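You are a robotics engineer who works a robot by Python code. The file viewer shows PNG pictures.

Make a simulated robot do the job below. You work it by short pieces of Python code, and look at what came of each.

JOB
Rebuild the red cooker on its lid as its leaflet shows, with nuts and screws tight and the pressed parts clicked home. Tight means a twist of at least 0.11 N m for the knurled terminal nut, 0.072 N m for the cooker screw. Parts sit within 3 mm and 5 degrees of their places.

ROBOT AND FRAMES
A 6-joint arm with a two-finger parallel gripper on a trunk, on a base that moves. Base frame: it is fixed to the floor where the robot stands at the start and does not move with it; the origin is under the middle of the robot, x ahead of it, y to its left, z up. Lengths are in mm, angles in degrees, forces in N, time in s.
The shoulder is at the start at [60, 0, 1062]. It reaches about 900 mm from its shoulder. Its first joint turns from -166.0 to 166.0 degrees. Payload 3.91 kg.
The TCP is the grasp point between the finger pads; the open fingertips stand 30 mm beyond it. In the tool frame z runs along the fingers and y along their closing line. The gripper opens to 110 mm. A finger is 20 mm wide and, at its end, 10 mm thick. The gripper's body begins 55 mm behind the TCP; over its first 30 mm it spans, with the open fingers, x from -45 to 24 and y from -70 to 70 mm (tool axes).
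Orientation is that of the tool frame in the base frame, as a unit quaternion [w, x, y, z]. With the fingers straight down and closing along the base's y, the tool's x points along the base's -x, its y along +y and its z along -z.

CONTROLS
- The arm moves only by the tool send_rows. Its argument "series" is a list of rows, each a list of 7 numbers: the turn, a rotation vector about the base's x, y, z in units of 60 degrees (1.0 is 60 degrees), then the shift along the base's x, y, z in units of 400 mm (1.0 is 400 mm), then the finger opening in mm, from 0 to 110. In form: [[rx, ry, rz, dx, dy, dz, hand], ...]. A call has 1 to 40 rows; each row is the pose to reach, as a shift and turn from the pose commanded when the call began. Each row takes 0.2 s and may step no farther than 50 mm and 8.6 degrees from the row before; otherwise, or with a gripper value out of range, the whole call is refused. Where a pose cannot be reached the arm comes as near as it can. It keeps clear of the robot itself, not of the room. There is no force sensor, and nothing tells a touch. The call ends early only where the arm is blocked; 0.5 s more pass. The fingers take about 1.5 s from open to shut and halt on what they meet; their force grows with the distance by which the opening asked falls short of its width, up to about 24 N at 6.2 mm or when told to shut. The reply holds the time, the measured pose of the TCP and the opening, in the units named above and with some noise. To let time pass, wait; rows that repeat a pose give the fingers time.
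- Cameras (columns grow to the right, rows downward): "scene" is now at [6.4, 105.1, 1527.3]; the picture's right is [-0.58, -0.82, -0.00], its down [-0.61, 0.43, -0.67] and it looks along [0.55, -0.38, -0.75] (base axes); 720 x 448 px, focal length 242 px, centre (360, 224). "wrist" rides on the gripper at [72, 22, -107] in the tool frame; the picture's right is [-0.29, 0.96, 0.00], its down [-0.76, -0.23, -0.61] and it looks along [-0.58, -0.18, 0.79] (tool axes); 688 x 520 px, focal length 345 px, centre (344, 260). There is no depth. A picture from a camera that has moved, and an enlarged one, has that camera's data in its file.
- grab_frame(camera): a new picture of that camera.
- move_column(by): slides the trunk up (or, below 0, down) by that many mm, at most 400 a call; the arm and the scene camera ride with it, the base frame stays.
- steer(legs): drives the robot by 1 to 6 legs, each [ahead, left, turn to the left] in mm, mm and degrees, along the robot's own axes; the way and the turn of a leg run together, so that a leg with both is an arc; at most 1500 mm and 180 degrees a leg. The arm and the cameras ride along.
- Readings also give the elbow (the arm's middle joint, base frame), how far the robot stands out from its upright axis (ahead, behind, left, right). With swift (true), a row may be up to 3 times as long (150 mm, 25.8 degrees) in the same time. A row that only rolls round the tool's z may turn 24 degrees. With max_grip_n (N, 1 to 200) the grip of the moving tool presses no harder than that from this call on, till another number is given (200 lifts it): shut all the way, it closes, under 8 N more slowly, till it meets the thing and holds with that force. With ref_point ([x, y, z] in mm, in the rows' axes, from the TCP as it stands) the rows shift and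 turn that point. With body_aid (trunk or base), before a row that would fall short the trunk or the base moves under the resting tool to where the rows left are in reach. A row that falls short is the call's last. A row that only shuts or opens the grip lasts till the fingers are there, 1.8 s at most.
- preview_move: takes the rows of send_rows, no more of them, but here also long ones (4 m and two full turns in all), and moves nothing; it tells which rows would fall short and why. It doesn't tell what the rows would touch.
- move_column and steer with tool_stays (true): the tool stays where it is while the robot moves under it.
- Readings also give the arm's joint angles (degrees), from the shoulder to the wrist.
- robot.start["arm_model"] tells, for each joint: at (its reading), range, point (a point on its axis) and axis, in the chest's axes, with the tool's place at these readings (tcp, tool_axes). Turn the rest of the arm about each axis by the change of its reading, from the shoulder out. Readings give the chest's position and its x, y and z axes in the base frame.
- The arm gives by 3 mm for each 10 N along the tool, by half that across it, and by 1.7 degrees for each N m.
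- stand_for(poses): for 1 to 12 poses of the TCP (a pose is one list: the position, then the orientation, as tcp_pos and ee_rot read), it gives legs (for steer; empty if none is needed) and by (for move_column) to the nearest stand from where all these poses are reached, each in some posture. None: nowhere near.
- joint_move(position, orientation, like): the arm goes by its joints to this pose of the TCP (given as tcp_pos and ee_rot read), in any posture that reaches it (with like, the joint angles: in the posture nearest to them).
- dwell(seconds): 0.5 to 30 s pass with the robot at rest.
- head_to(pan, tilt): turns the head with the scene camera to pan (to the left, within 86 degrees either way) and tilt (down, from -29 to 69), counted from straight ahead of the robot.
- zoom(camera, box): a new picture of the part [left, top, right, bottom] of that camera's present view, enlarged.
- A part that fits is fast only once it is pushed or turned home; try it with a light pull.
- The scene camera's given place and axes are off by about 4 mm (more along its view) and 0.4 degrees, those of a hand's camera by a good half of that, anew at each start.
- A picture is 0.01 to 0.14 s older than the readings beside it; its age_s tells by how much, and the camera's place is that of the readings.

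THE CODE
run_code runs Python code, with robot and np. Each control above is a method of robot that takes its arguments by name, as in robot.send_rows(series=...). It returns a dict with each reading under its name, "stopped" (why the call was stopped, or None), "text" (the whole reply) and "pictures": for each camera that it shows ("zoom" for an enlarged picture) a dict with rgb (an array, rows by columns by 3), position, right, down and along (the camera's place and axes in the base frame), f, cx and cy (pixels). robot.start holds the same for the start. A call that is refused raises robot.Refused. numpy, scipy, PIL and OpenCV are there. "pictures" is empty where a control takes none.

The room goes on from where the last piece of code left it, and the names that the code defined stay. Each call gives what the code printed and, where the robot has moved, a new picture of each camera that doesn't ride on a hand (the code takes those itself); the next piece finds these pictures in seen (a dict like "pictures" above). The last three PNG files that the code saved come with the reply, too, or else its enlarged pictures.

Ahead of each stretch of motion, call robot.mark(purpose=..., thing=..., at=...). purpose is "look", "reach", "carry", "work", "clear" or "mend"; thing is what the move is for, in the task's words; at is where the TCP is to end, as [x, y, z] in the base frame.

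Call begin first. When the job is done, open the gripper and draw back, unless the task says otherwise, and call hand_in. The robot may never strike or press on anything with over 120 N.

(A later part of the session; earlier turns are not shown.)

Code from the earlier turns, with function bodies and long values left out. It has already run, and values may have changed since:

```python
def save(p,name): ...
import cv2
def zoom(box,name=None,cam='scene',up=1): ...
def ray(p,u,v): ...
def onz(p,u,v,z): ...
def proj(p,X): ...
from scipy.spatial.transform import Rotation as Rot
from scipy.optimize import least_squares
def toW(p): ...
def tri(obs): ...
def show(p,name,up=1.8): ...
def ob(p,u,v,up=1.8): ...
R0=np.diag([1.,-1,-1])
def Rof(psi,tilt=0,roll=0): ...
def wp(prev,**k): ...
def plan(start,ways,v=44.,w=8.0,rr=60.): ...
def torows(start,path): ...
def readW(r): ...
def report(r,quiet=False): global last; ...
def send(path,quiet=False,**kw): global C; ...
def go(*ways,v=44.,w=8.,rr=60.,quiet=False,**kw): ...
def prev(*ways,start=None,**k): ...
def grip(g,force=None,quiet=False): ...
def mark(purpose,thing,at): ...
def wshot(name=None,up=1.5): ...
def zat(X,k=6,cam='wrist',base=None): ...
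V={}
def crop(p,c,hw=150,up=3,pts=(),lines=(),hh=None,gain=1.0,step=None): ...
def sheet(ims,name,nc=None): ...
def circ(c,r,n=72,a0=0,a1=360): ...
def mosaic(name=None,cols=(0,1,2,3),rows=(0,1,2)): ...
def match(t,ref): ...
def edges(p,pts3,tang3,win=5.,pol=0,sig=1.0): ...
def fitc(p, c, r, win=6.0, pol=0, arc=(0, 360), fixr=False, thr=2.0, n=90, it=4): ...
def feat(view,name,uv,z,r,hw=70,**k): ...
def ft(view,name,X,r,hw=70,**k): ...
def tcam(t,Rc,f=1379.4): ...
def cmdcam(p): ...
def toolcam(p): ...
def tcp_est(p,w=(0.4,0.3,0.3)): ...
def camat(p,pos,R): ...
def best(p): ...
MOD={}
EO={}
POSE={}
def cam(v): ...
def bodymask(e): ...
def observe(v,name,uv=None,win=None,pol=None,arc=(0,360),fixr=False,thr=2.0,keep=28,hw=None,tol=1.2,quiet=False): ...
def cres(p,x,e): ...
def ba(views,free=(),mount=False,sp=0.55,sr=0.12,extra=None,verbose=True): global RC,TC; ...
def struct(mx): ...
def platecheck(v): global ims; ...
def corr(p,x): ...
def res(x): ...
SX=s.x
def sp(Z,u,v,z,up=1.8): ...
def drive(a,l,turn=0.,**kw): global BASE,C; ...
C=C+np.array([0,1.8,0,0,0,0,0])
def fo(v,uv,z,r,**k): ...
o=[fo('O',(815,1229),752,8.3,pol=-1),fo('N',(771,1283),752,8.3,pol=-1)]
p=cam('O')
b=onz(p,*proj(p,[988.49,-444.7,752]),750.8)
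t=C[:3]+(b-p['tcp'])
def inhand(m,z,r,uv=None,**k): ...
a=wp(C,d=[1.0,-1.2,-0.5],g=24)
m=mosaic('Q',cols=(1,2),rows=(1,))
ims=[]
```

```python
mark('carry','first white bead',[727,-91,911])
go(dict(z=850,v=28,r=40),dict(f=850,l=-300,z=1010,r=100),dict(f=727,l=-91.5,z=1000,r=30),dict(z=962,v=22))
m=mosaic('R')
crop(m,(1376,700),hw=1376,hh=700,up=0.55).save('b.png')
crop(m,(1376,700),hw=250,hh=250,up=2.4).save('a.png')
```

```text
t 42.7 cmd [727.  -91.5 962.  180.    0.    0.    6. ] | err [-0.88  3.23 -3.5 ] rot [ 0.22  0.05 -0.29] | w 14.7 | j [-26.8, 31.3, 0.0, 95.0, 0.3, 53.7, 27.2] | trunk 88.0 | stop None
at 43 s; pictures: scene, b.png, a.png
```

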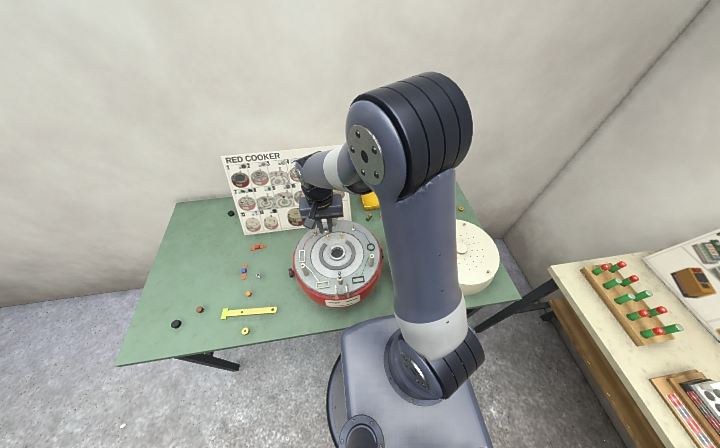

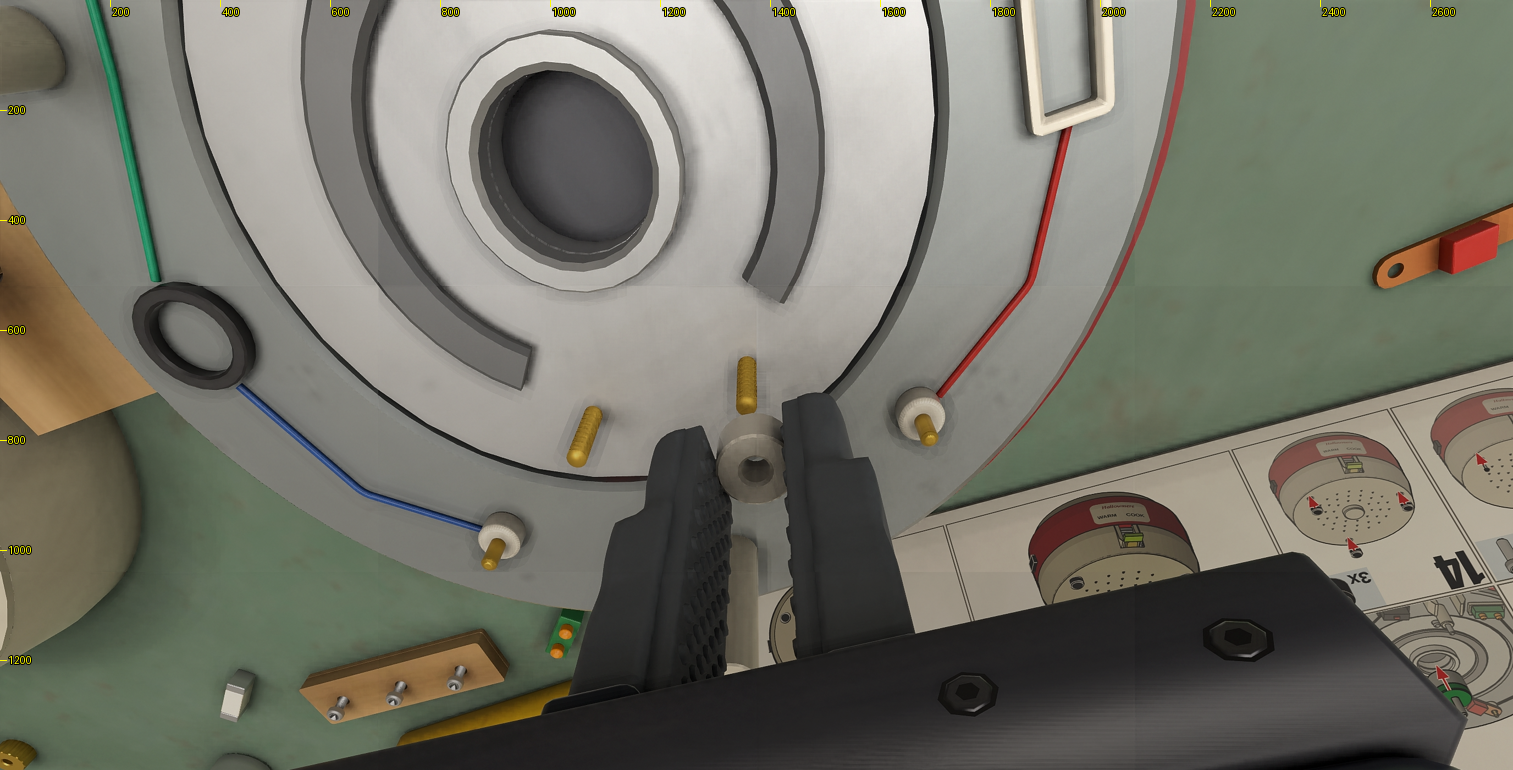

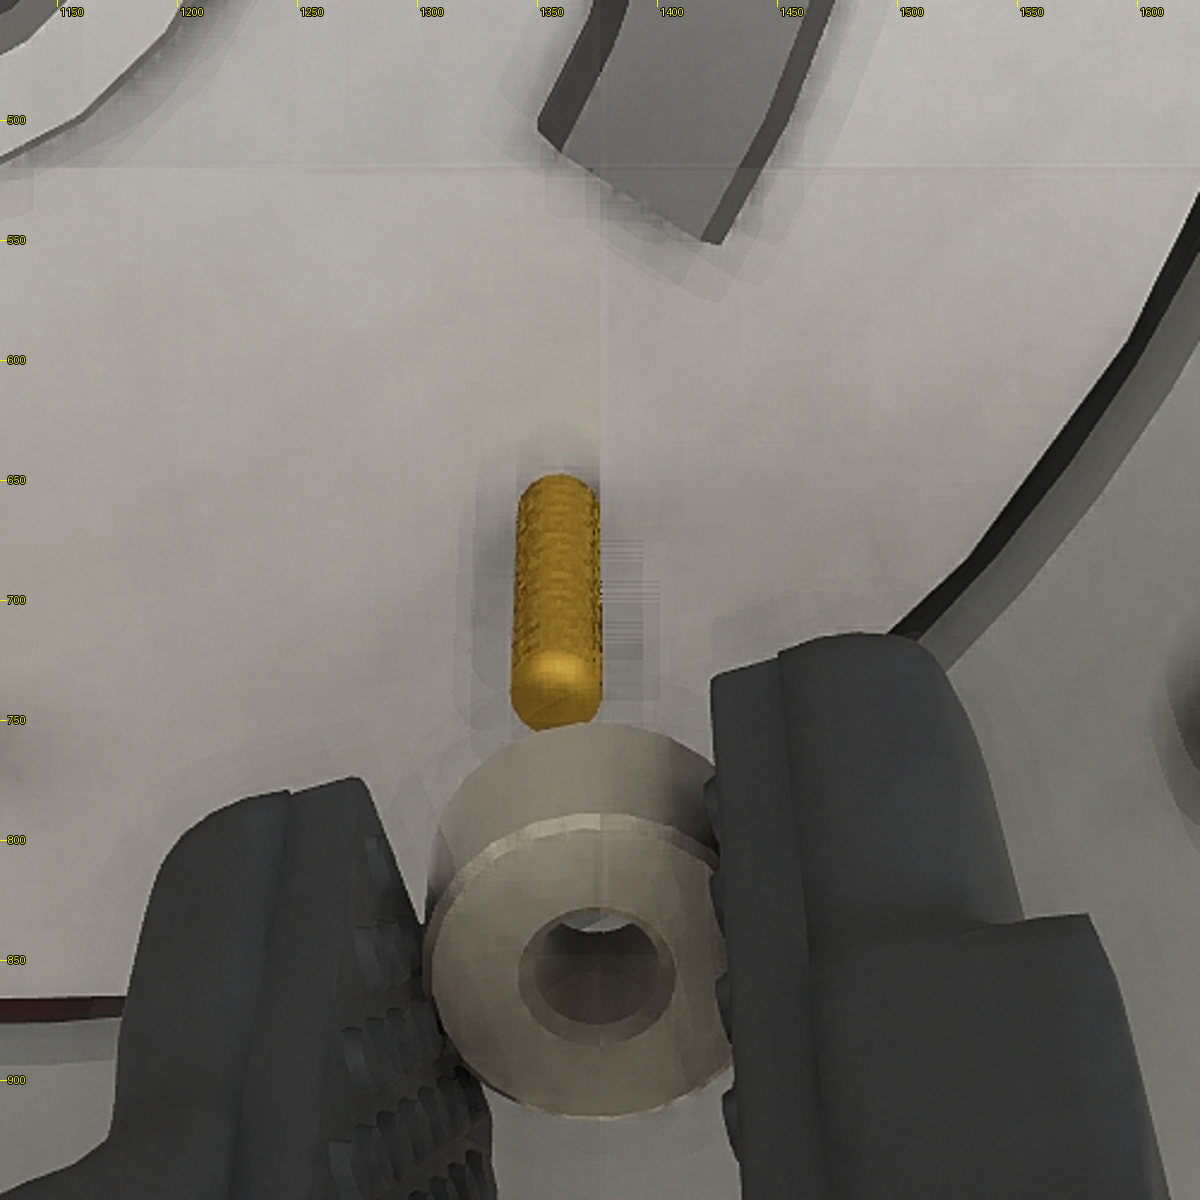

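```python
src6=r'''
from scipy.spatial import ConvexHull
def handmask(p,extra=()):
    q=toolcam(p); w=p['read'][3]; M=np.zeros(p['rgb'].shape[:2],np.uint8)
    for s in(-1,1):
        pts=[[x,s*y,z] for x in(-11,11) for y,z in((w/2-0.5,-30.5),(w/2+12.5,-30.5),(w/2+21,-5),(w/2+24,50),(w/2-0.5,50))]
        Q=proj(q,np.array(pts)); cv2.fillConvexPoly(M,Q[ConvexHull(Q).vertices].astype(np.int32),1)
    for pts in extra:
        Q=proj(q,np.array(pts)); cv2.fillConvexPoly(M,Q[ConvexHull(Q).vertices].astype(np.int32),1)
    cv2.fillConvexPoly(M,np.array([[0,1485],[2752,914],[2752,1560],[0,1560]],np.int32),1)
    return M
def tcyl(r,z0,z1,c=(0,0)): return np.vstack([circ((c[0],c[1],z0),r,16),circ((c[0],c[1],z1),r,16)])
def clear(M,q):
    i=np.round(q).astype(int); ok=(i[:,0]>3)&(i[:,1]>3)&(i[:,0]<M.shape[1]-3)&(i[:,1]<M.shape[0]-3)
    ok[ok]=M[i[ok,1],i[ok,0]]==0; return ok
def reg(v,names=None,extra=(),sp=1.2,sr=0.15,wins=(18,12,6,3.5,3),draw='r.png',late=('deck',),quiet=False):
    p0=V[v]; pri=tcp_est(p0); x=np.zeros(6); M=handmask(p0,extra); names=names or USE
    if v in POSE: x=np.r_[POSE[v][0]-pri[0],np.degrees(Rot.from_matrix(POSE[v][1]@pri[1].T).as_rotvec())]
    def mk(x): return camat(p0,pri[0]+x[:3],Rot.from_rotvec(np.radians(x[3:])).as_matrix()@pri[1])
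    for it,win in enumerate(wins):
        p=mk(x); D=[]
        for n in names:
            if n in late and win>7 and len(names)>2: continue
            m=MOD[n]; c=np.array(m['x'][:3]); r=m['x'][3]; N=160 if r>40 else 60 if r>6 else 30
            a=np.linspace(0,2*np.pi,N,endpoint=False); U=np.stack([np.cos(a),np.sin(a),0*a],1); Tn=np.stack([np.sin(a),-np.cos(a),0*a],1)
            X=c+r*U
            if ((X-p['position'])@p['along']).min()<20: continue
            ok=clear(M,proj(p,X))
            if ok.sum()<6: continue
            e,nn,st=edges(p,X[ok],Tn[ok],win,m.get('pol',0)); g=st>2.0
            if g.sum()>=6: D.append((n,X[ok][g],e[g],nn[g],m.get('sig',0.4)*np.sqrt(g.sum()/5)))
        def raw(x): q=mk(x); return [((proj(q,X)-e)*nn).sum(1) for n,X,e,nn,s in D]
        for k in range(4):
            sc=max(1.2,win/4) if k<2 else max(1.2,win/8)
            Wt=[1/np.sqrt(1+(r/sc)**2)**(2 if k else 0.5) for r in raw(x)]
            s=least_squares(lambda x:np.concatenate([r*w/d[4] for r,w,d in zip(raw(x),Wt,D)]+[x[:3]/sp,x[3:]/sr]),x); x=s.x
    p=mk(x); POSE[v]=(p['tcp'],p['R']); sd=np.sqrt(np.diag(np.linalg.inv(s.jac.T@s.jac))); c=p0['C']; rs=raw(x)
    for d,r in zip(D,rs):
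        e=d[2][np.abs(r)<2.5]
        if len(e)>=8: EO[(v,d[0])]=e[np.round(np.linspace(0,len(e)-1,min(28,len(e)))).astype(int)]
    if not quiet: print(v,'tcp',p['tcp'],'true-cmd',p['tcp']-c[:3],'rot',np.degrees(Rot.from_matrix(p['R']@Rof(*c[3:6]).T).as_rotvec()),'sd',sd[:3],'|',' '.join('%s %d/%d %.1f'%(d[0],(np.abs(r)<2).sum(),len(r),np.median(np.abs(r))) for d,r in zip(D,rs)))
    if draw: crop(p,(1376,700),hw=1376,hh=700,up=0.5,lines=[(d[2][np.abs(r)<2],3) for d,r in zip(D,rs)]+[(d[2][np.abs(r)>=2],0) for d,r in zip(D,rs) if (np.abs(r)>=2).any()]).save(draw)
    return p
def cylpts(p,x,y,r,z0,z1,parts):
    d=np.array([x,y])-p['position'][:2]; D=np.linalg.norm(d); a0=np.arctan2(d[1],d[0]); da=np.arccos(np.clip(-r/D,-1,1))
    X=[];T=[]
    if 's' in parts:
        for s in(-1,1):
            for z in np.linspace(z0,z1,14): X.append([x+r*np.cos(a0+s*da),y+r*np.sin(a0+s*da),z]); T.append([0,0,s])
    if 'b' in parts:
        for a in a0+np.pi+np.linspace(-1.3,1.3,16): X.append([x+r*np.cos(a),y+r*np.sin(a),z0]); T.append([np.sin(a),-np.cos(a),0])
    if 't' in parts:
        for a in a0+np.linspace(-1.3,1.3,16): X.append([x+r*np.cos(a),y+r*np.sin(a),z1]); T.append([np.sin(a),-np.cos(a),0])
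    if 'n' in parts:
        for a in a0+np.pi+np.linspace(-1.3,1.3,16): X.append([x+r*np.cos(a),y+r*np.sin(a),z1]); T.append([np.sin(a),-np.cos(a),0])
    return np.array(X),np.array(T,float)
def fitcyl(p,c,r,z0,z1,parts='sb',win=8,free='xyr',M=None,quiet=False,name=''):
    x=np.array([c[0],c[1],r,z0,z1],float); idx=['xyrab'.index(k) for k in free]
    for it in range(5):
        X,T=cylpts(p,*x,parts); e,nn,st=edges(p,X,T,max(2.5,win*0.6**it)); ok=st>2
        if M is not None: ok&=clear(M,e)
        def res(y):
            xx=x.copy(); xx[idx]=y; return ((proj(p,cylpts(p,*xx,parts)[0])-e)*nn).sum(1)[ok]
        s=least_squares(res,x[idx],loss='cauchy',f_scale=0.7); x[idx]=s.x
    if not quiet: print(name,'xy',x[:2],'r %.2f z %.2f %.2f  med %.2f n %d'%(x[2],x[3],x[4],np.median(np.abs(s.fun)),ok.sum()))
    Q=proj(p,X); hw=int(np.ptp(Q,axis=0).max()/2*1.2+20)
    ims.append(crop(p,(Q.min(0)+Q.max(0))/2,hw=hw,up=170/hw,lines=[(cylpts(p,*x,parts)[0],0)],step=50))
    return x
'''
exec(src6)
MOD['deck']['pol']=-1
USE=['postR','postL','postB','well','boss','deck']
p=reg('R',extra=[tcyl(8.5,-33,-22)])
ims=[]
pinL=fitcyl(p,onz(p,1359,664,878.1),2.5,878.1,899,name='pinL'); pinR=fitcyl(p,onz(p,1079,756,878.1),2.5,878.1,899,name='pinR')
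x=fitcyl(p,pinR,2.5,878.1,900,'sbt',free='xyrb')
q=cam('M'); fitcyl(q,pinR,2.5,878.1,900,'sbt',free='xyrb')
for v in 'RM':
  q=cam(v)
  for s in (1,-1): fitcyl(q,(751.5+s*-1,-113.2+61*s),7,881.1,887.5,'sb',win=14,name='standoff')
sheet(ims,'a.png',4)
```

```text
R tcp [726.21 -88.58 959.91] true-cmd [-0.79  2.92 -2.09] rot [ 0.02  0.22 -0.23] sd [0.14 0.17 0.1 ] | well 55/55 0.5 boss 60/60 0.3 deck 59/59 0.5
pinL xy [727.61 -91.25] r 2.49 z 878.10 899.00  med 0.22 n 43
pinR xy [ 728.5  -135.45] r 2.48 z 878.10 899.00  med 0.04 n 44
 xy [ 728.49 -135.44] r 2.48 z 878.10 902.99  med 0.04 n 60
 xy [ 728.34 -135.35] r 2.47 z 878.10 902.98  med 0.02 n 60
standoff xy [751.64 -51.66] r 6.69 z 881.10 887.50  med 0.47 n 31
standoff xy [ 753.33 -174.74] r 5.96 z 881.10 887.50  med 0.22 n 40
standoff xy [751.09 -51.2 ] r 5.95 z 881.10 887.50  med 0.24 n 41
standoff xy [ 752.97 -175.04] r 5.92 z 881.10 887.50  med 0.23 n 40
at 43 s; pictures: r.png, a.png
```

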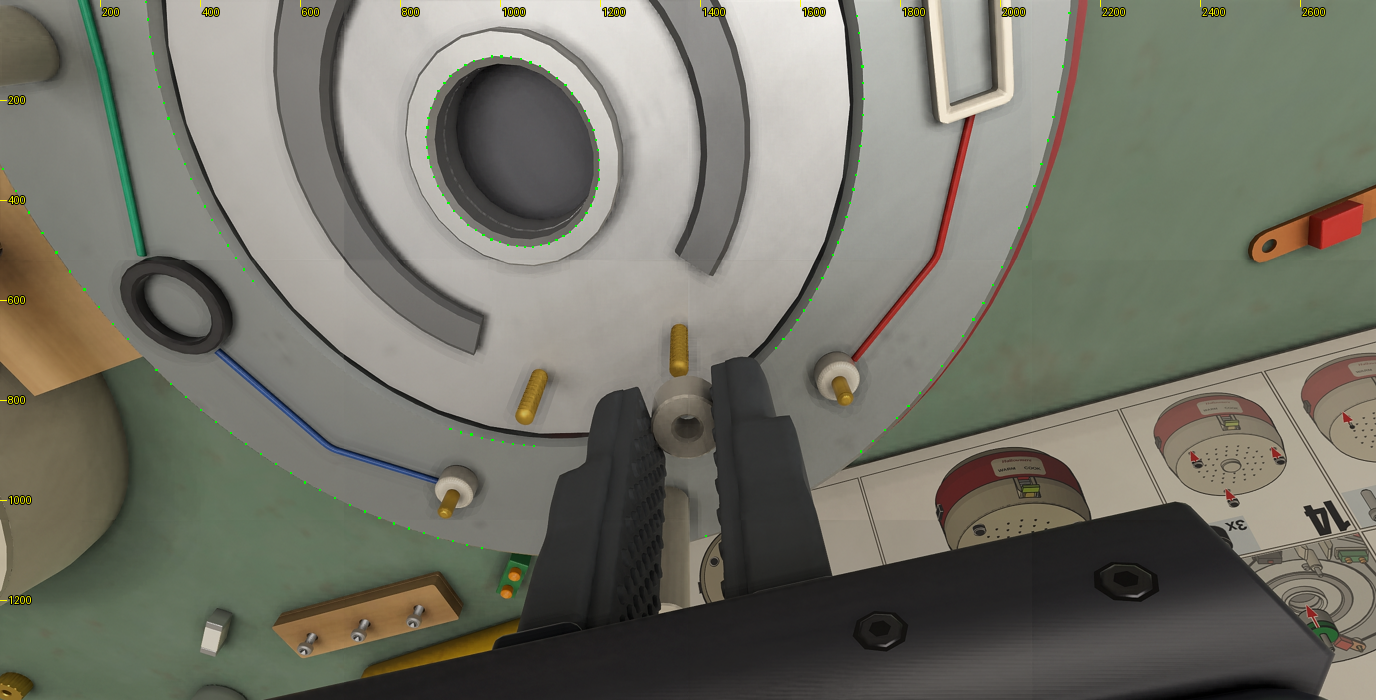

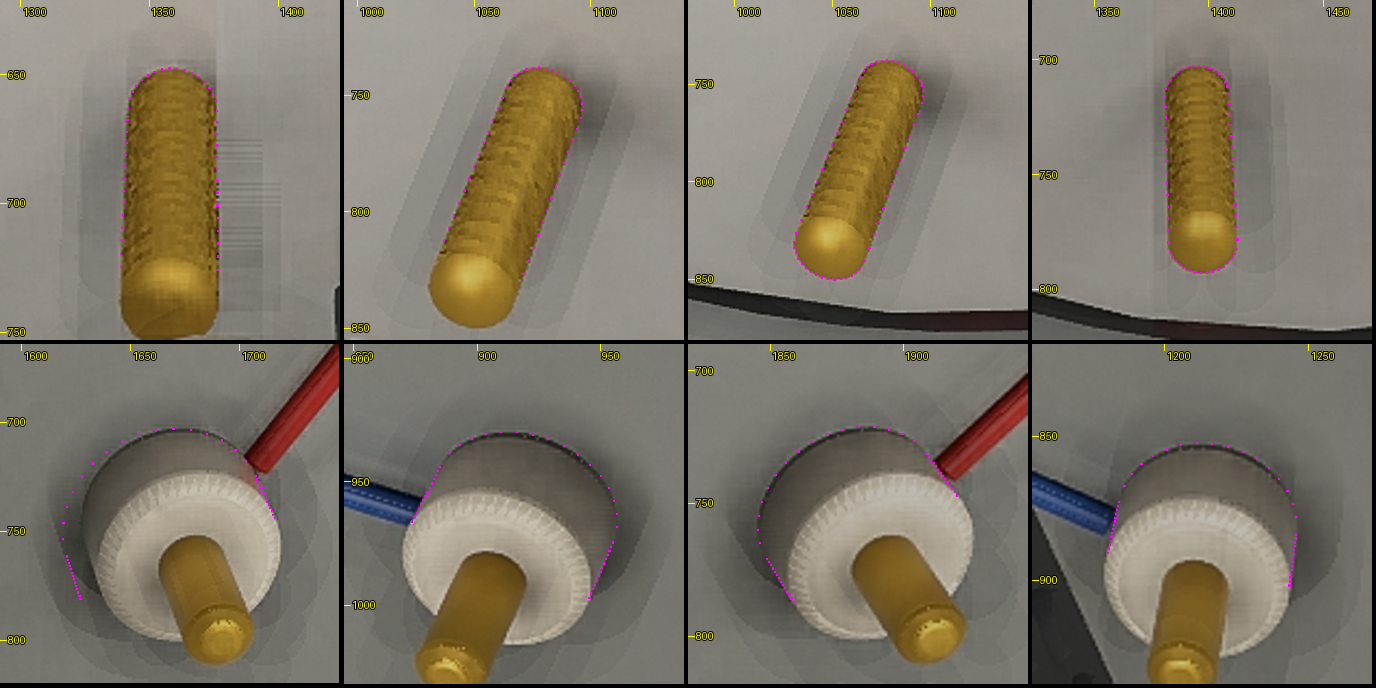

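```python
def rel(p,target,off=(0,0,0)):
    # shift that brings the tool point off (toolcam frame) onto target
    return np.array(target,float)-(p['tcp']+p['R']@(R0@np.array(off,float)))
d=rel(p,[pinL[0],pinL[1],908],(0,0,-32.5)); print(d)
go(dict(d=d),v=10)
m=mosaic('S'); p=reg('S',extra=[tcyl(8.5,-33,-22)],sp=2)
ims=[]
a=fitcyl(p,pinR,2.5,878.1,899,name='pinR'); b=fitcyl(p,pinL,2.5,878.1,890,name='pinL')
print(rel(p,[b[0],b[1],905],(0,0,-32.5)))
ims.append(crop(m,(1376,800),hw=170,up=1)); sheet(ims,'a.png',4)
```

```text
[  1.53  -2.68 -19.41]
t 43.8 cmd [728.53 -94.18 942.59 180.     0.     0.     6.  ] | err [-0.42  2.21 -1.39] rot [ 0.31  0.19 -0.18] | w 14.7 | j [-26.3, 33.4, 0.0, 95.7, 0.3, 50.9, 26.7] | trunk 88.0 | stop None
S tcp [728.36 -91.41 941.79] true-cmd [-0.17  2.77 -0.8 ] rot [-0.01  0.26 -0.16] sd [0.11 0.16 0.09] | well 42/44 0.5 boss 60/60 0.5 deck 52/52 0.3
pinR xy [ 728.53 -135.44] r 2.47 z 878.10 899.00  med 0.13 n 44
pinL xy [727.63 -91.23] r 2.51 z 878.10 890.00  med 0.01 n 44
[-0.58  0.19 -4.29]
at 44 s; pictures: scene, r.png, a.png
```

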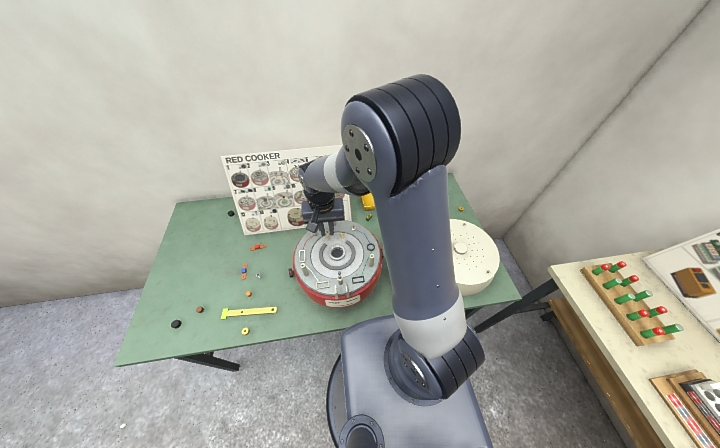

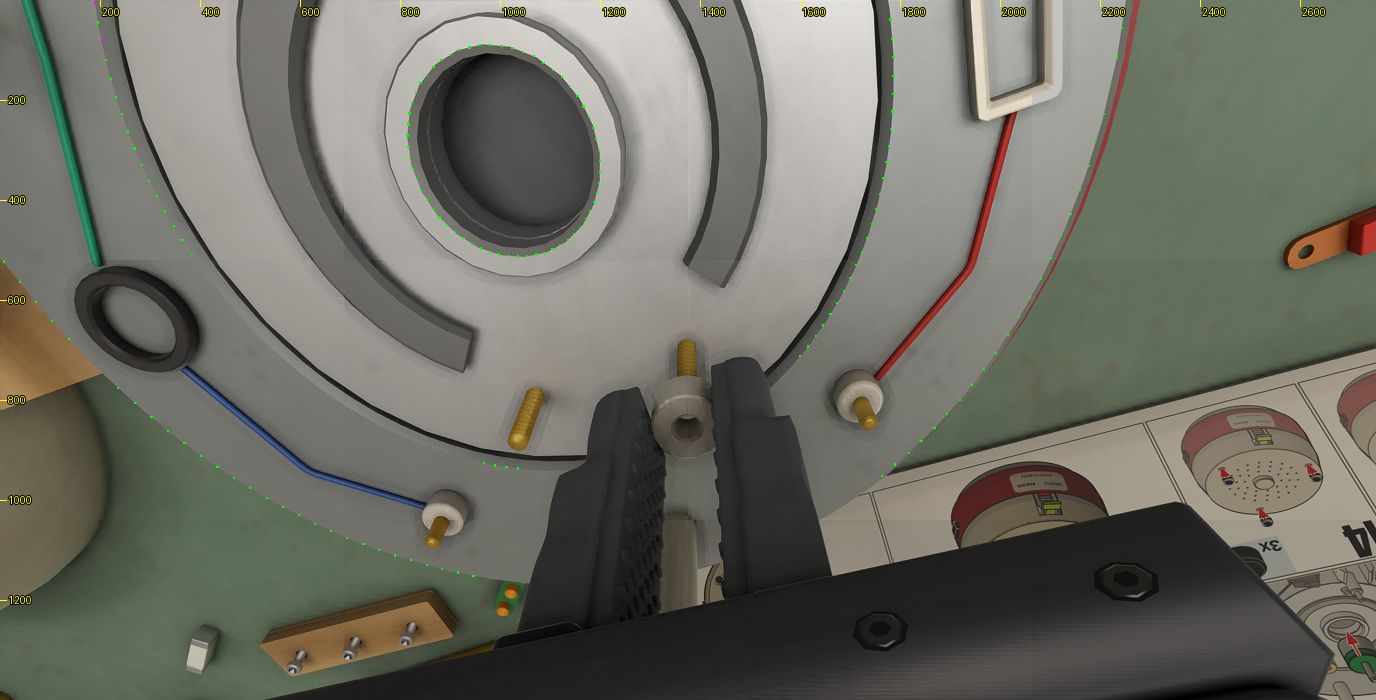

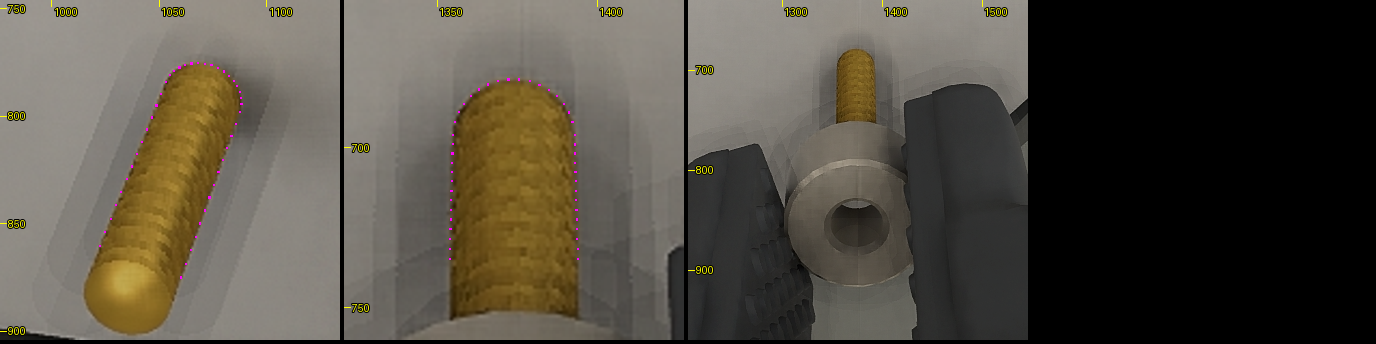

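```python
go(dict(d=[-0.5,0.1,-3],r=1,v=4),dict(d=[0,0,-9],v=5))
m=mosaic('T',cols=(1,2),rows=(1,)); ims=[]
c,r=inhand(m,-23,8,win=10,pol=-1)
if np.hypot(*c[:2])<0.6:
    go(dict(z=911.3),v=9)
    m=mosaic('T'); p=reg('T',extra=[tcyl(8.5,-33,-22)],sp=2); inhand(m,-23,8,win=10,pol=-1)
ims.append(crop(m,(1376,800),hw=170,up=1)); sheet(ims,'a.png',4)
```

```text
t 45.2 cmd [728.03 -94.08 930.59 180.     0.     0.     6.  ] | err [ 0.18  1.26 -1.09] rot [ 0.31  0.19 -0.18] | w 14.7 | j [-26.2, 34.7, 0.0, 96.3, 0.3, 49.0, 26.5] | trunk 88.0 | stop None
tool(x,-y,-z) [ -0.13  -0.06 -23.  ] r 7.96 rms 0.31
t 46.3 cmd [728.03 -94.08 911.3  180.     0.     0.     6.  ] | err [-0.    1.62  0.1 ] rot [ 0.11  0.03 -0.29] | w 14.7 | j [-26.2, 37.0, 0.0, 96.8, 0.4, 46.2, 26.5] | trunk 88.0 | stop None
T tcp [727.91 -92.06 910.69] true-cmd [-0.12  2.02 -0.61] rot [-0.2  -0.1  -0.16] sd [0.08 0.16 0.08] | well 26/26 0.5 boss 60/60 0.5 deck 26/31 0.7
tool(x,-y,-z) [ -0.13  -0.06 -23.  ] r 7.97 rms 0.35
at 46 s; pictures: scene, r.png, a.png
```

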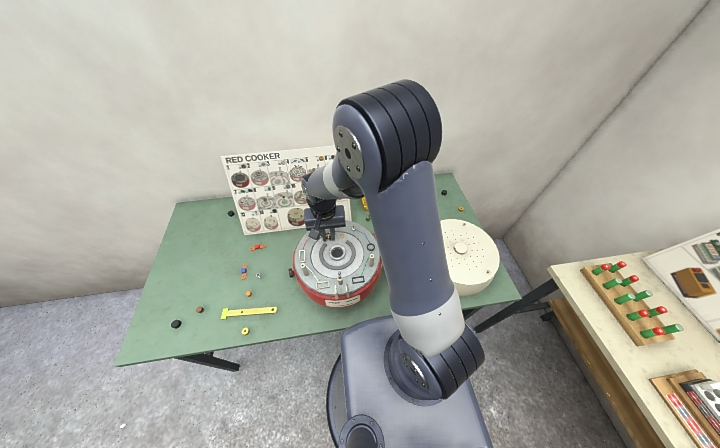

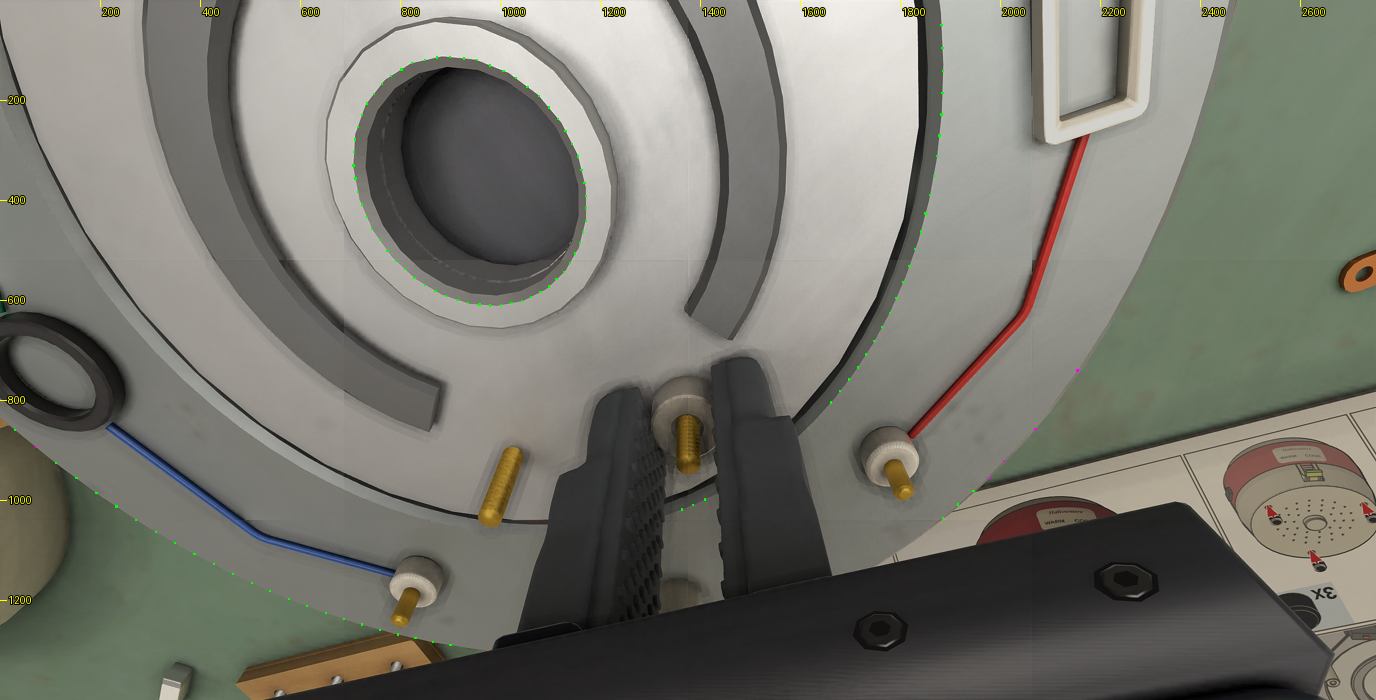

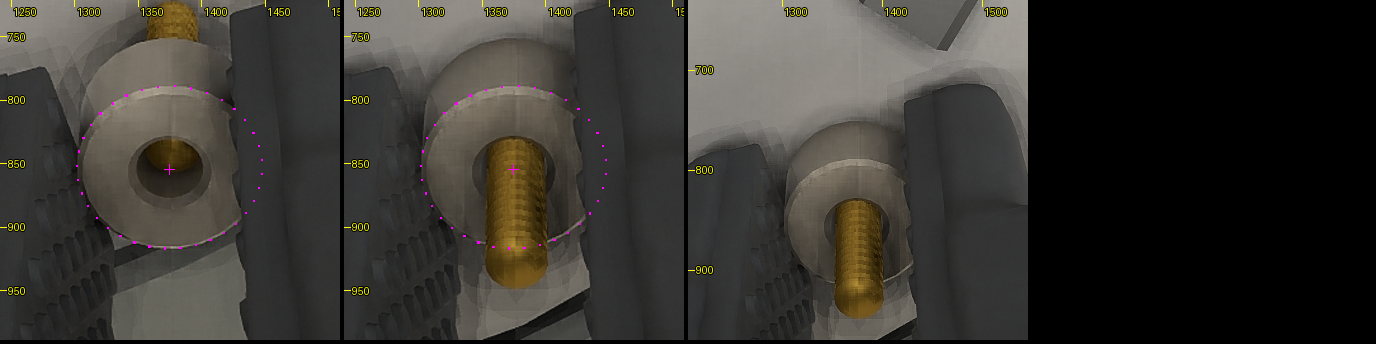

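```python
ims=[]
o=[fo('O',(617,757),790,2.0,win=4),fo('N',(737,1137),790,2.0,win=4)]; print('thermostat stem',tri(o))
def tcp_for(X,off,psi,tilt=0,roll=0): return np.array(X,float)-Rof(psi,tilt,roll)@np.array(off,float)   # off in true tool axes
th=24; ps=172
# lowest finger corner (10,0,30) 1.8 mm over the table, 4.5 mm before the bead's axis
fw=-np.array([np.cos(np.radians(ps)),np.sin(np.radians(ps)),0])
B2=np.array([1058.5,-576.5,741.2])
g2=tcp_for(B2-4.5*fw+[0,0,1.8],(10,0,30),ps,-th); print(g2)
ways=[dict(z=960,v=25,r=25),dict(f=800,l=-230,z=1010,tilt=-5,r=80),dict(f=g2[0]-35,l=g2[1]+12,z=880,psi=ps,tilt=-th,g=32,r=50),dict(p=g2+[-6,1,40],v=25)]
prev(*ways,dict(p=g2))
mark('clear','first white bead',[727,-91,960])
grip(26,quiet=True)
mark('reach','second white bead',g2)
go(*ways)
m=mosaic('U')
crop(m,(1376,700),hw=1376,hh=700,up=0.55).save('b.png')
```

```text
O [ 953.38 -525.84  790.  ] r 2.29 rms 0.88
N [ 958.48 -526.66  790.  ] r 1.62 rms 0.39
thermostat stem (array([ 950.21, -518.16,  801.04]), array([0.11, 0.11]))
[1051.01 -575.45  774.47]
20 rows: every row is in reach
t 51.4 cmd [1045.01 -574.45  814.47  172.    -24.      0.     32.  ] | err [-0.93 -0.63 -1.17] rot [ 0.44  0.2  -0.27] | w 31.5 | j [25.4, 83.7, 0.0, 23.9, 9.3, 49.9, -21.3] | trunk 88.0 | stop None
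at 51 s; pictures: scene, b.png
```

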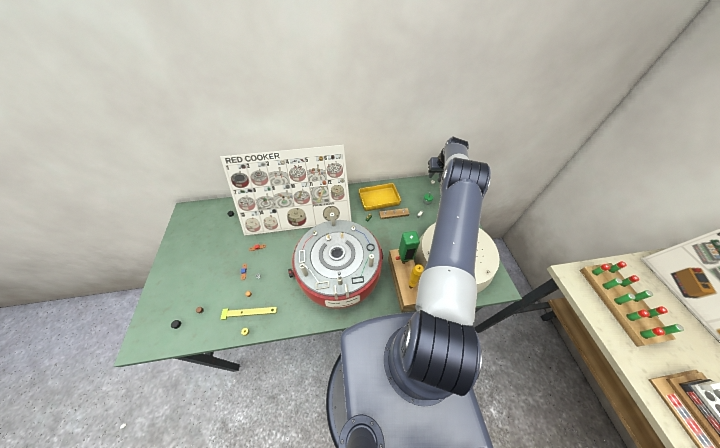

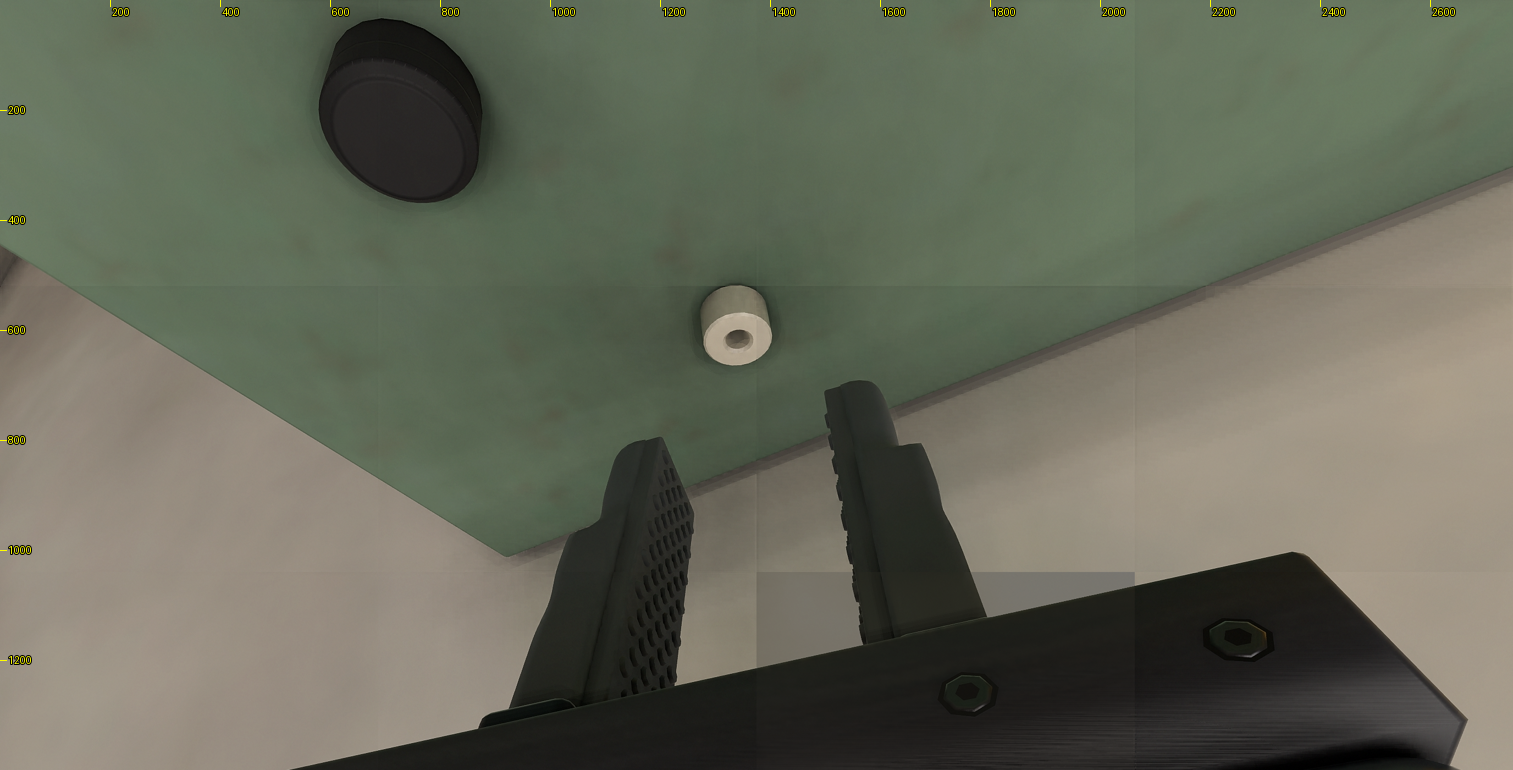

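```python
ims=[]
for z in (750.7,752): fo('U',(1342,616),z,8,pol=-1)
p=cam('U'); print(p['tcp']-C[:3],p['position'], onz(p,922,1012,741.2))
Z=corr(toW(zoom([400,125,490,210])),SX)
Rt=p['R']; box=[p['position']+a*p['right']+b*p['down']+c*p['along'] for a in(-22,22) for b in(-22,22) for c in(0,-25)]
crop(Z,(360,224),360,2,hh=224,pts=box+[p['position']]).save('b.png')
sheet(ims,'a.png',4)
```

```text
U [1059.56 -577.14  750.7 ] r 7.99 rms 0.03
U [1058.39 -576.76  752.  ] r 7.92 rms 0.02
[-0.49 -0.19 -0.51] [ 938.78 -537.72  884.31] [1116.07 -690.13  741.2 ]
at 51 s; pictures: b.png, a.png
```

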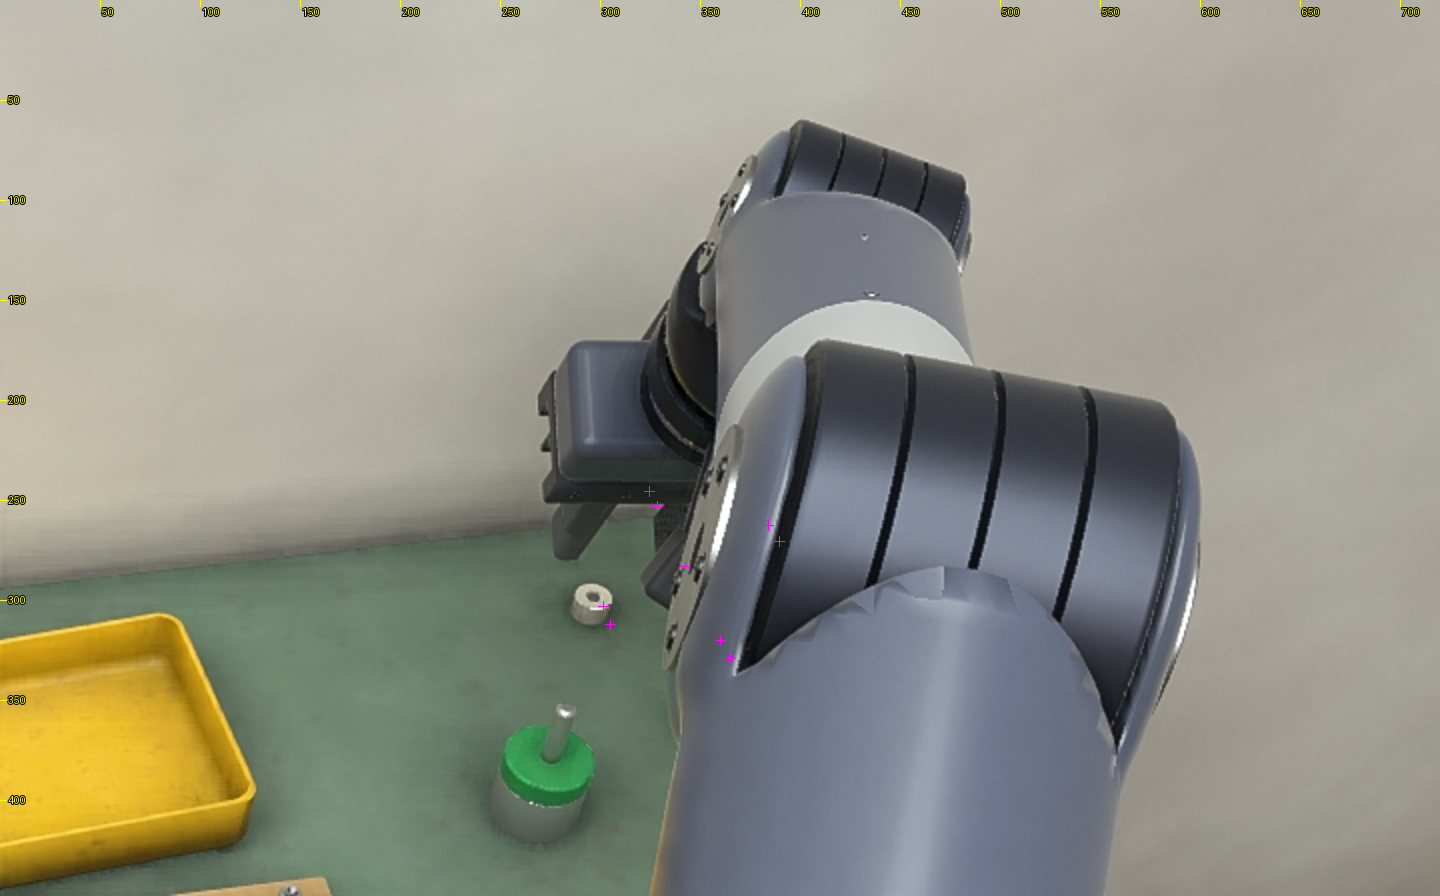

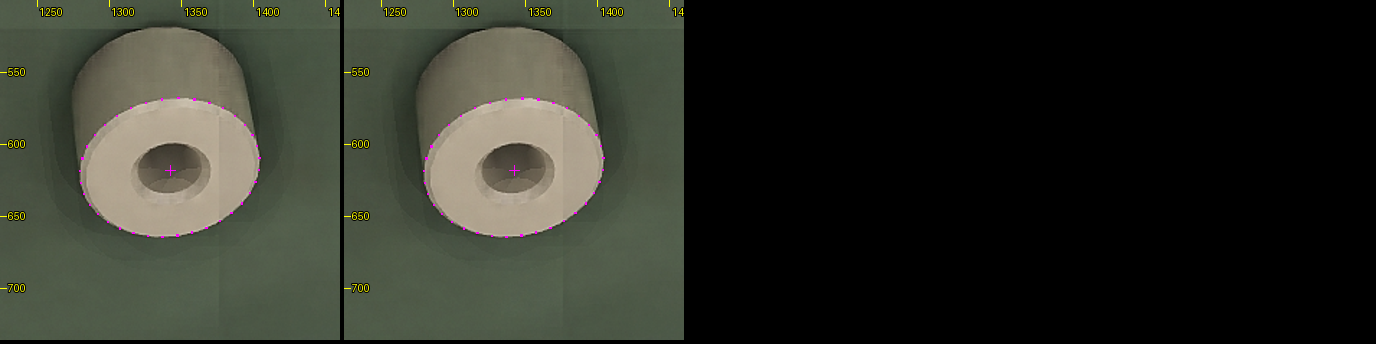

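```python
B2=np.array([1059.1,-577.0,741.6])
g2=tcp_for(B2-4.5*fw+[0,0,2.0],(10,0,30),ps,-th)-(p['tcp']-C[:3])
go(dict(p=g2+[0,0,15],r=10,g=29),dict(p=g2,v=8,g=28),v=14)
m=mosaic('P',cols=(1,2),rows=(1,)); ims=[]
def incmd(m,X,r,**k):
    q=cmdcam(m); c,r2,rms,e=fitc(q,X,r,**k); t=Rof(*m['C'][3:6]).T@(c-m['C'][:3]); print('W',c,'tool',t,'r %.2f rms %.2f'%(r2,rms))
    Q=proj(q,circ(c,r2)); hw=int(np.ptp(Q,axis=0).max()/2*1.5+25)
    ims.append(crop(q,c,hw=hw,up=170/hw,pts=[c],lines=[(circ(c,r2,36),0)],step=50)); return c,r2
for dz in (9,10.5): incmd(m,B2+[0,0,dz],8,win=25,pol=-1)
ims.append(crop(m,(1376,800),hw=250,up=0.68)); sheet(ims,'a.png',4)
```

```text
t 53.1 cmd [1052.1  -575.76  775.58  172.    -24.      0.     28.  ] | err [0.47 1.86 1.02] rot [ 0.41  0.22 -0.12] | w 28.8 | j [25.2, 90.0, 0.0, 17.2, 9.1, 50.3, -21.0] | trunk 88.0 | stop None
W [1060.07 -577.72  750.6 ] tool [ 2.7  -0.83 26.14] r 8.00 rms 0.54
W [1058.27 -577.11  752.1 ] tool [ 3.8  -0.48 24.01] r 7.87 rms 0.52
at 53 s; pictures: scene, a.png
```

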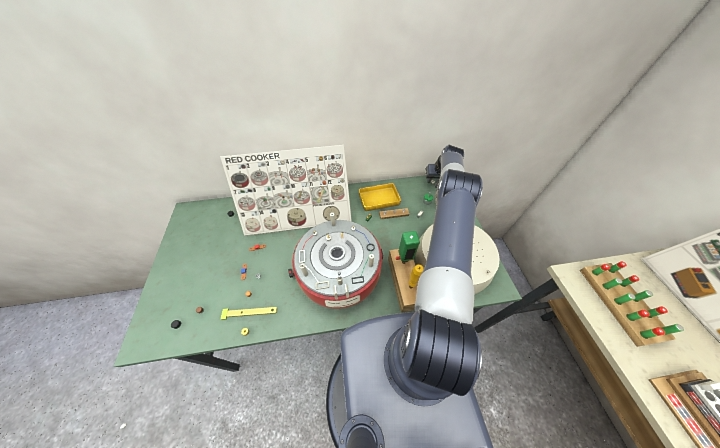

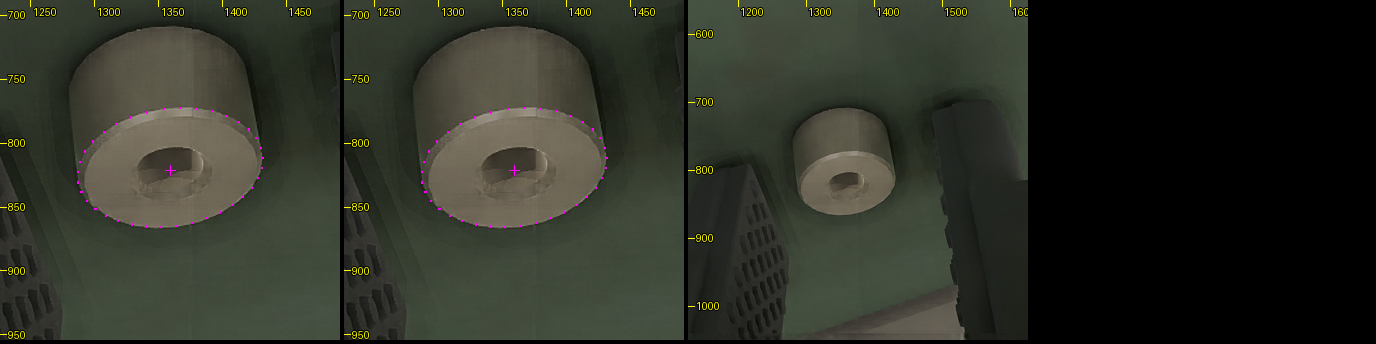

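```python
a=wp(C,d=[0.5,-0.4,-1.0],g=24)
send([a,wp(a,g=6)])
m=mosaic('Q',cols=(1,2),rows=(1,)); ims=[]
for dz in (9,10.5): incmd(m,B2+[0,0,dz],8,win=20,pol=-1)
ims.append(crop(m,(1376,800),hw=170,up=1))
print('w',last['gripper_width'])
if 13.5<last['gripper_width']<16.5:
    mark('carry','second white bead',[722,-135,911])
    tg=tcp_for([728.5,-135.4-2,935+9.5],(3,0,24.5),180,-th)
    go(dict(d=[-12,4,70],v=28,r=40),dict(f=850,l=-340,z=1010,r=100),dict(f=tg[0],l=tg[1],z=1005,psi=180,r=30),dict(z=tg[2],v=22))
    m=mosaic('R2'); p=reg('R2',extra=[tcyl(12,-38,-20,(4,0))],sp=2)
    ims.append(crop(m,(1376,760),hw=170,up=1))
sheet(ims,'a.png',4)
```

```text
t 53.7 cmd [1052.6  -576.16  774.58  172.    -24.      0.      6.  ] | err [ 0.11  1.1  -0.58] rot [ 0.41  0.22 -0.12] | w 14.8 | j [25.2, 90.5, 0.0, 16.2, 9.0, 50.8, -20.9] | trunk 88.0 | stop None
W [1059.66 -576.99  750.6 ] tool [ 3.26  0.16 24.8 ] r 8.01 rms 0.40
W [1057.86 -576.38  752.1 ] tool [ 4.36  0.51 22.67] r 7.88 rms 0.55
w 14.8
t 58.6 cmd [ 721.28 -137.4   968.1   180.    -24.      0.      6.  ] | err [0.41 2.99 0.1 ] rot [ 0.31  0.21 -0.24] | w 14.8 | j [-26.8, 20.5, 0.0, 114.0, -24.3, 25.8, 47.5] | trunk 88.0 | stop None
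R2 tcp [ 721.   -135.54  970.62] true-cmd [-0.28  1.86  2.52] rot [ 0.21  0.16 -0.16] sd [0.45 0.44 0.28] | well 27/37 0.8 deck 8/13 0.9
at 59 s; pictures: scene, r.png, a.png
```

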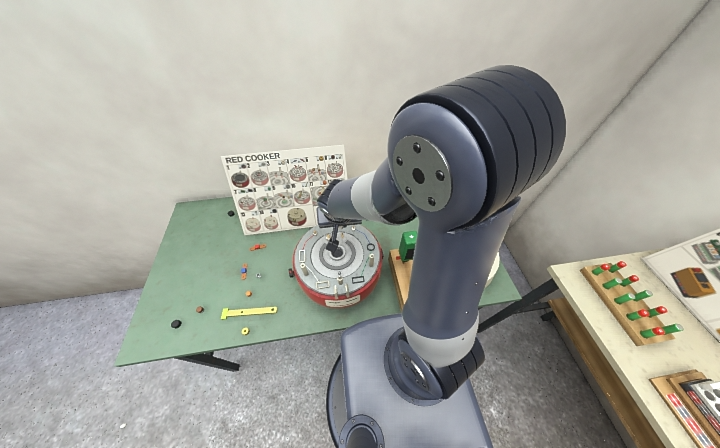

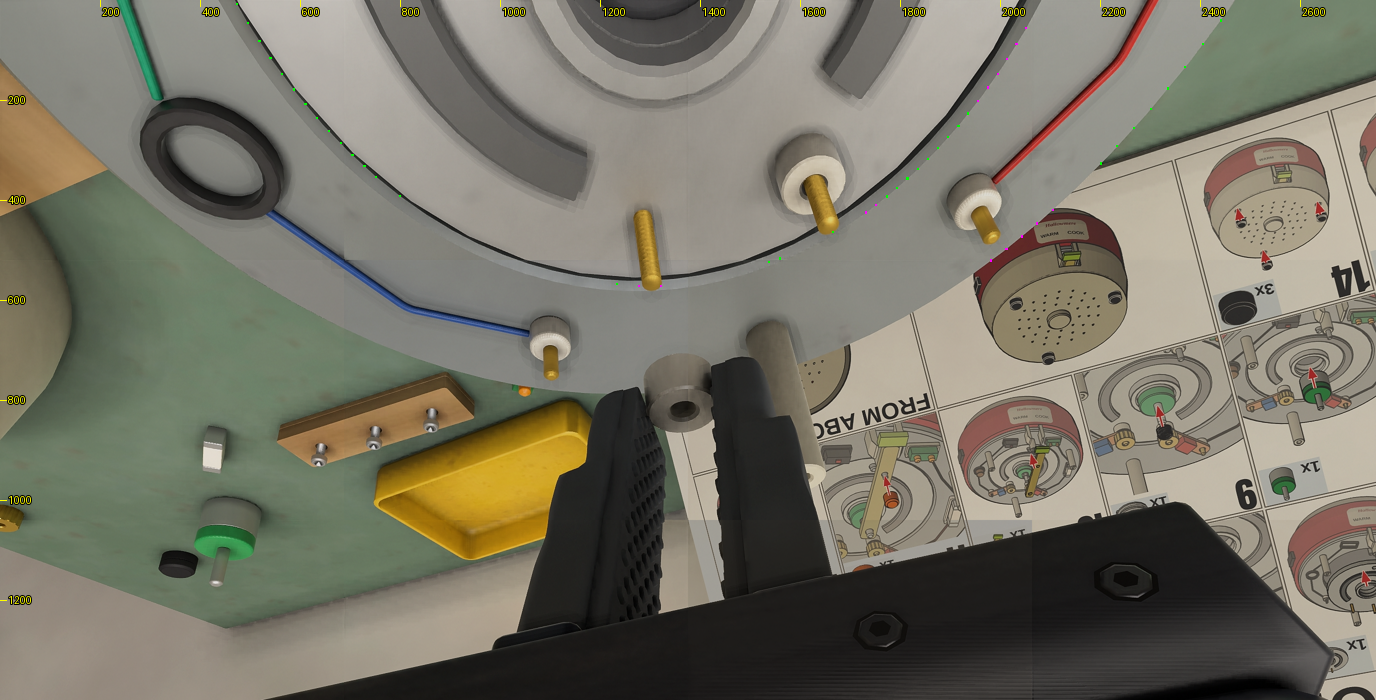

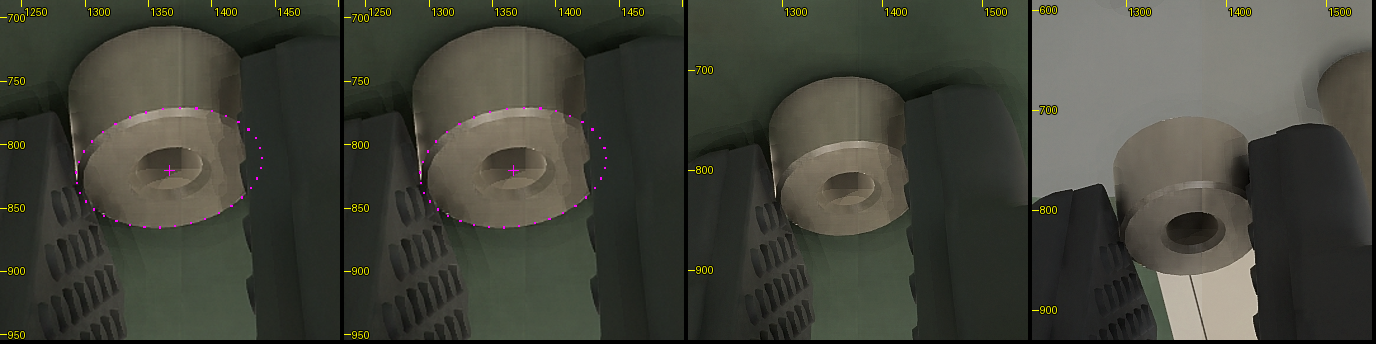

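```python
ims=[]
for v in 'MRST':
    for n,c in (('studL',(751.1,-51.2)),('studR',(753.1,-174.9))):
        fitcyl(cam(v),c,2.4,888.1,897,'sbt',win=5,free='xyrb',name=v+n)
fitcyl(cam('B'),(753.1,-174.9),2.4,888.1,897,'sbt',win=5,free='xyrb',name='B')
sheet(ims,'a.png',4)
```

```text
MstudL xy [751.84 -50.8 ] r 2.17 z 888.10 897.85  med 0.02 n 60
MstudR xy [ 753.76 -175.41] r 2.15 z 888.10 897.94  med 0.04 n 60
RstudL xy [751.7  -50.88] r 2.18 z 888.10 897.76  med 0.02 n 60
RstudR xy [ 754.02 -175.48] r 2.16 z 888.10 895.67  med 0.01 n 53
SstudL xy [751.71 -50.82] r 2.17 z 888.10 897.82  med 0.02 n 60
SstudR xy [ 752.55 -173.76] r 2.12 z 888.10 898.37  med 0.46 n 48
TstudL xy [751.7  -50.86] r 2.69 z 888.10 895.38  med 0.28 n 45
TstudR xy [ 753.41 -174.89] r 2.37 z 888.10 896.92  med 0.27 n 37
B xy [ 753.45 -174.98] r 2.19 z 888.10 897.82  med 0.02 n 60
at 59 s; pictures: a.png
```

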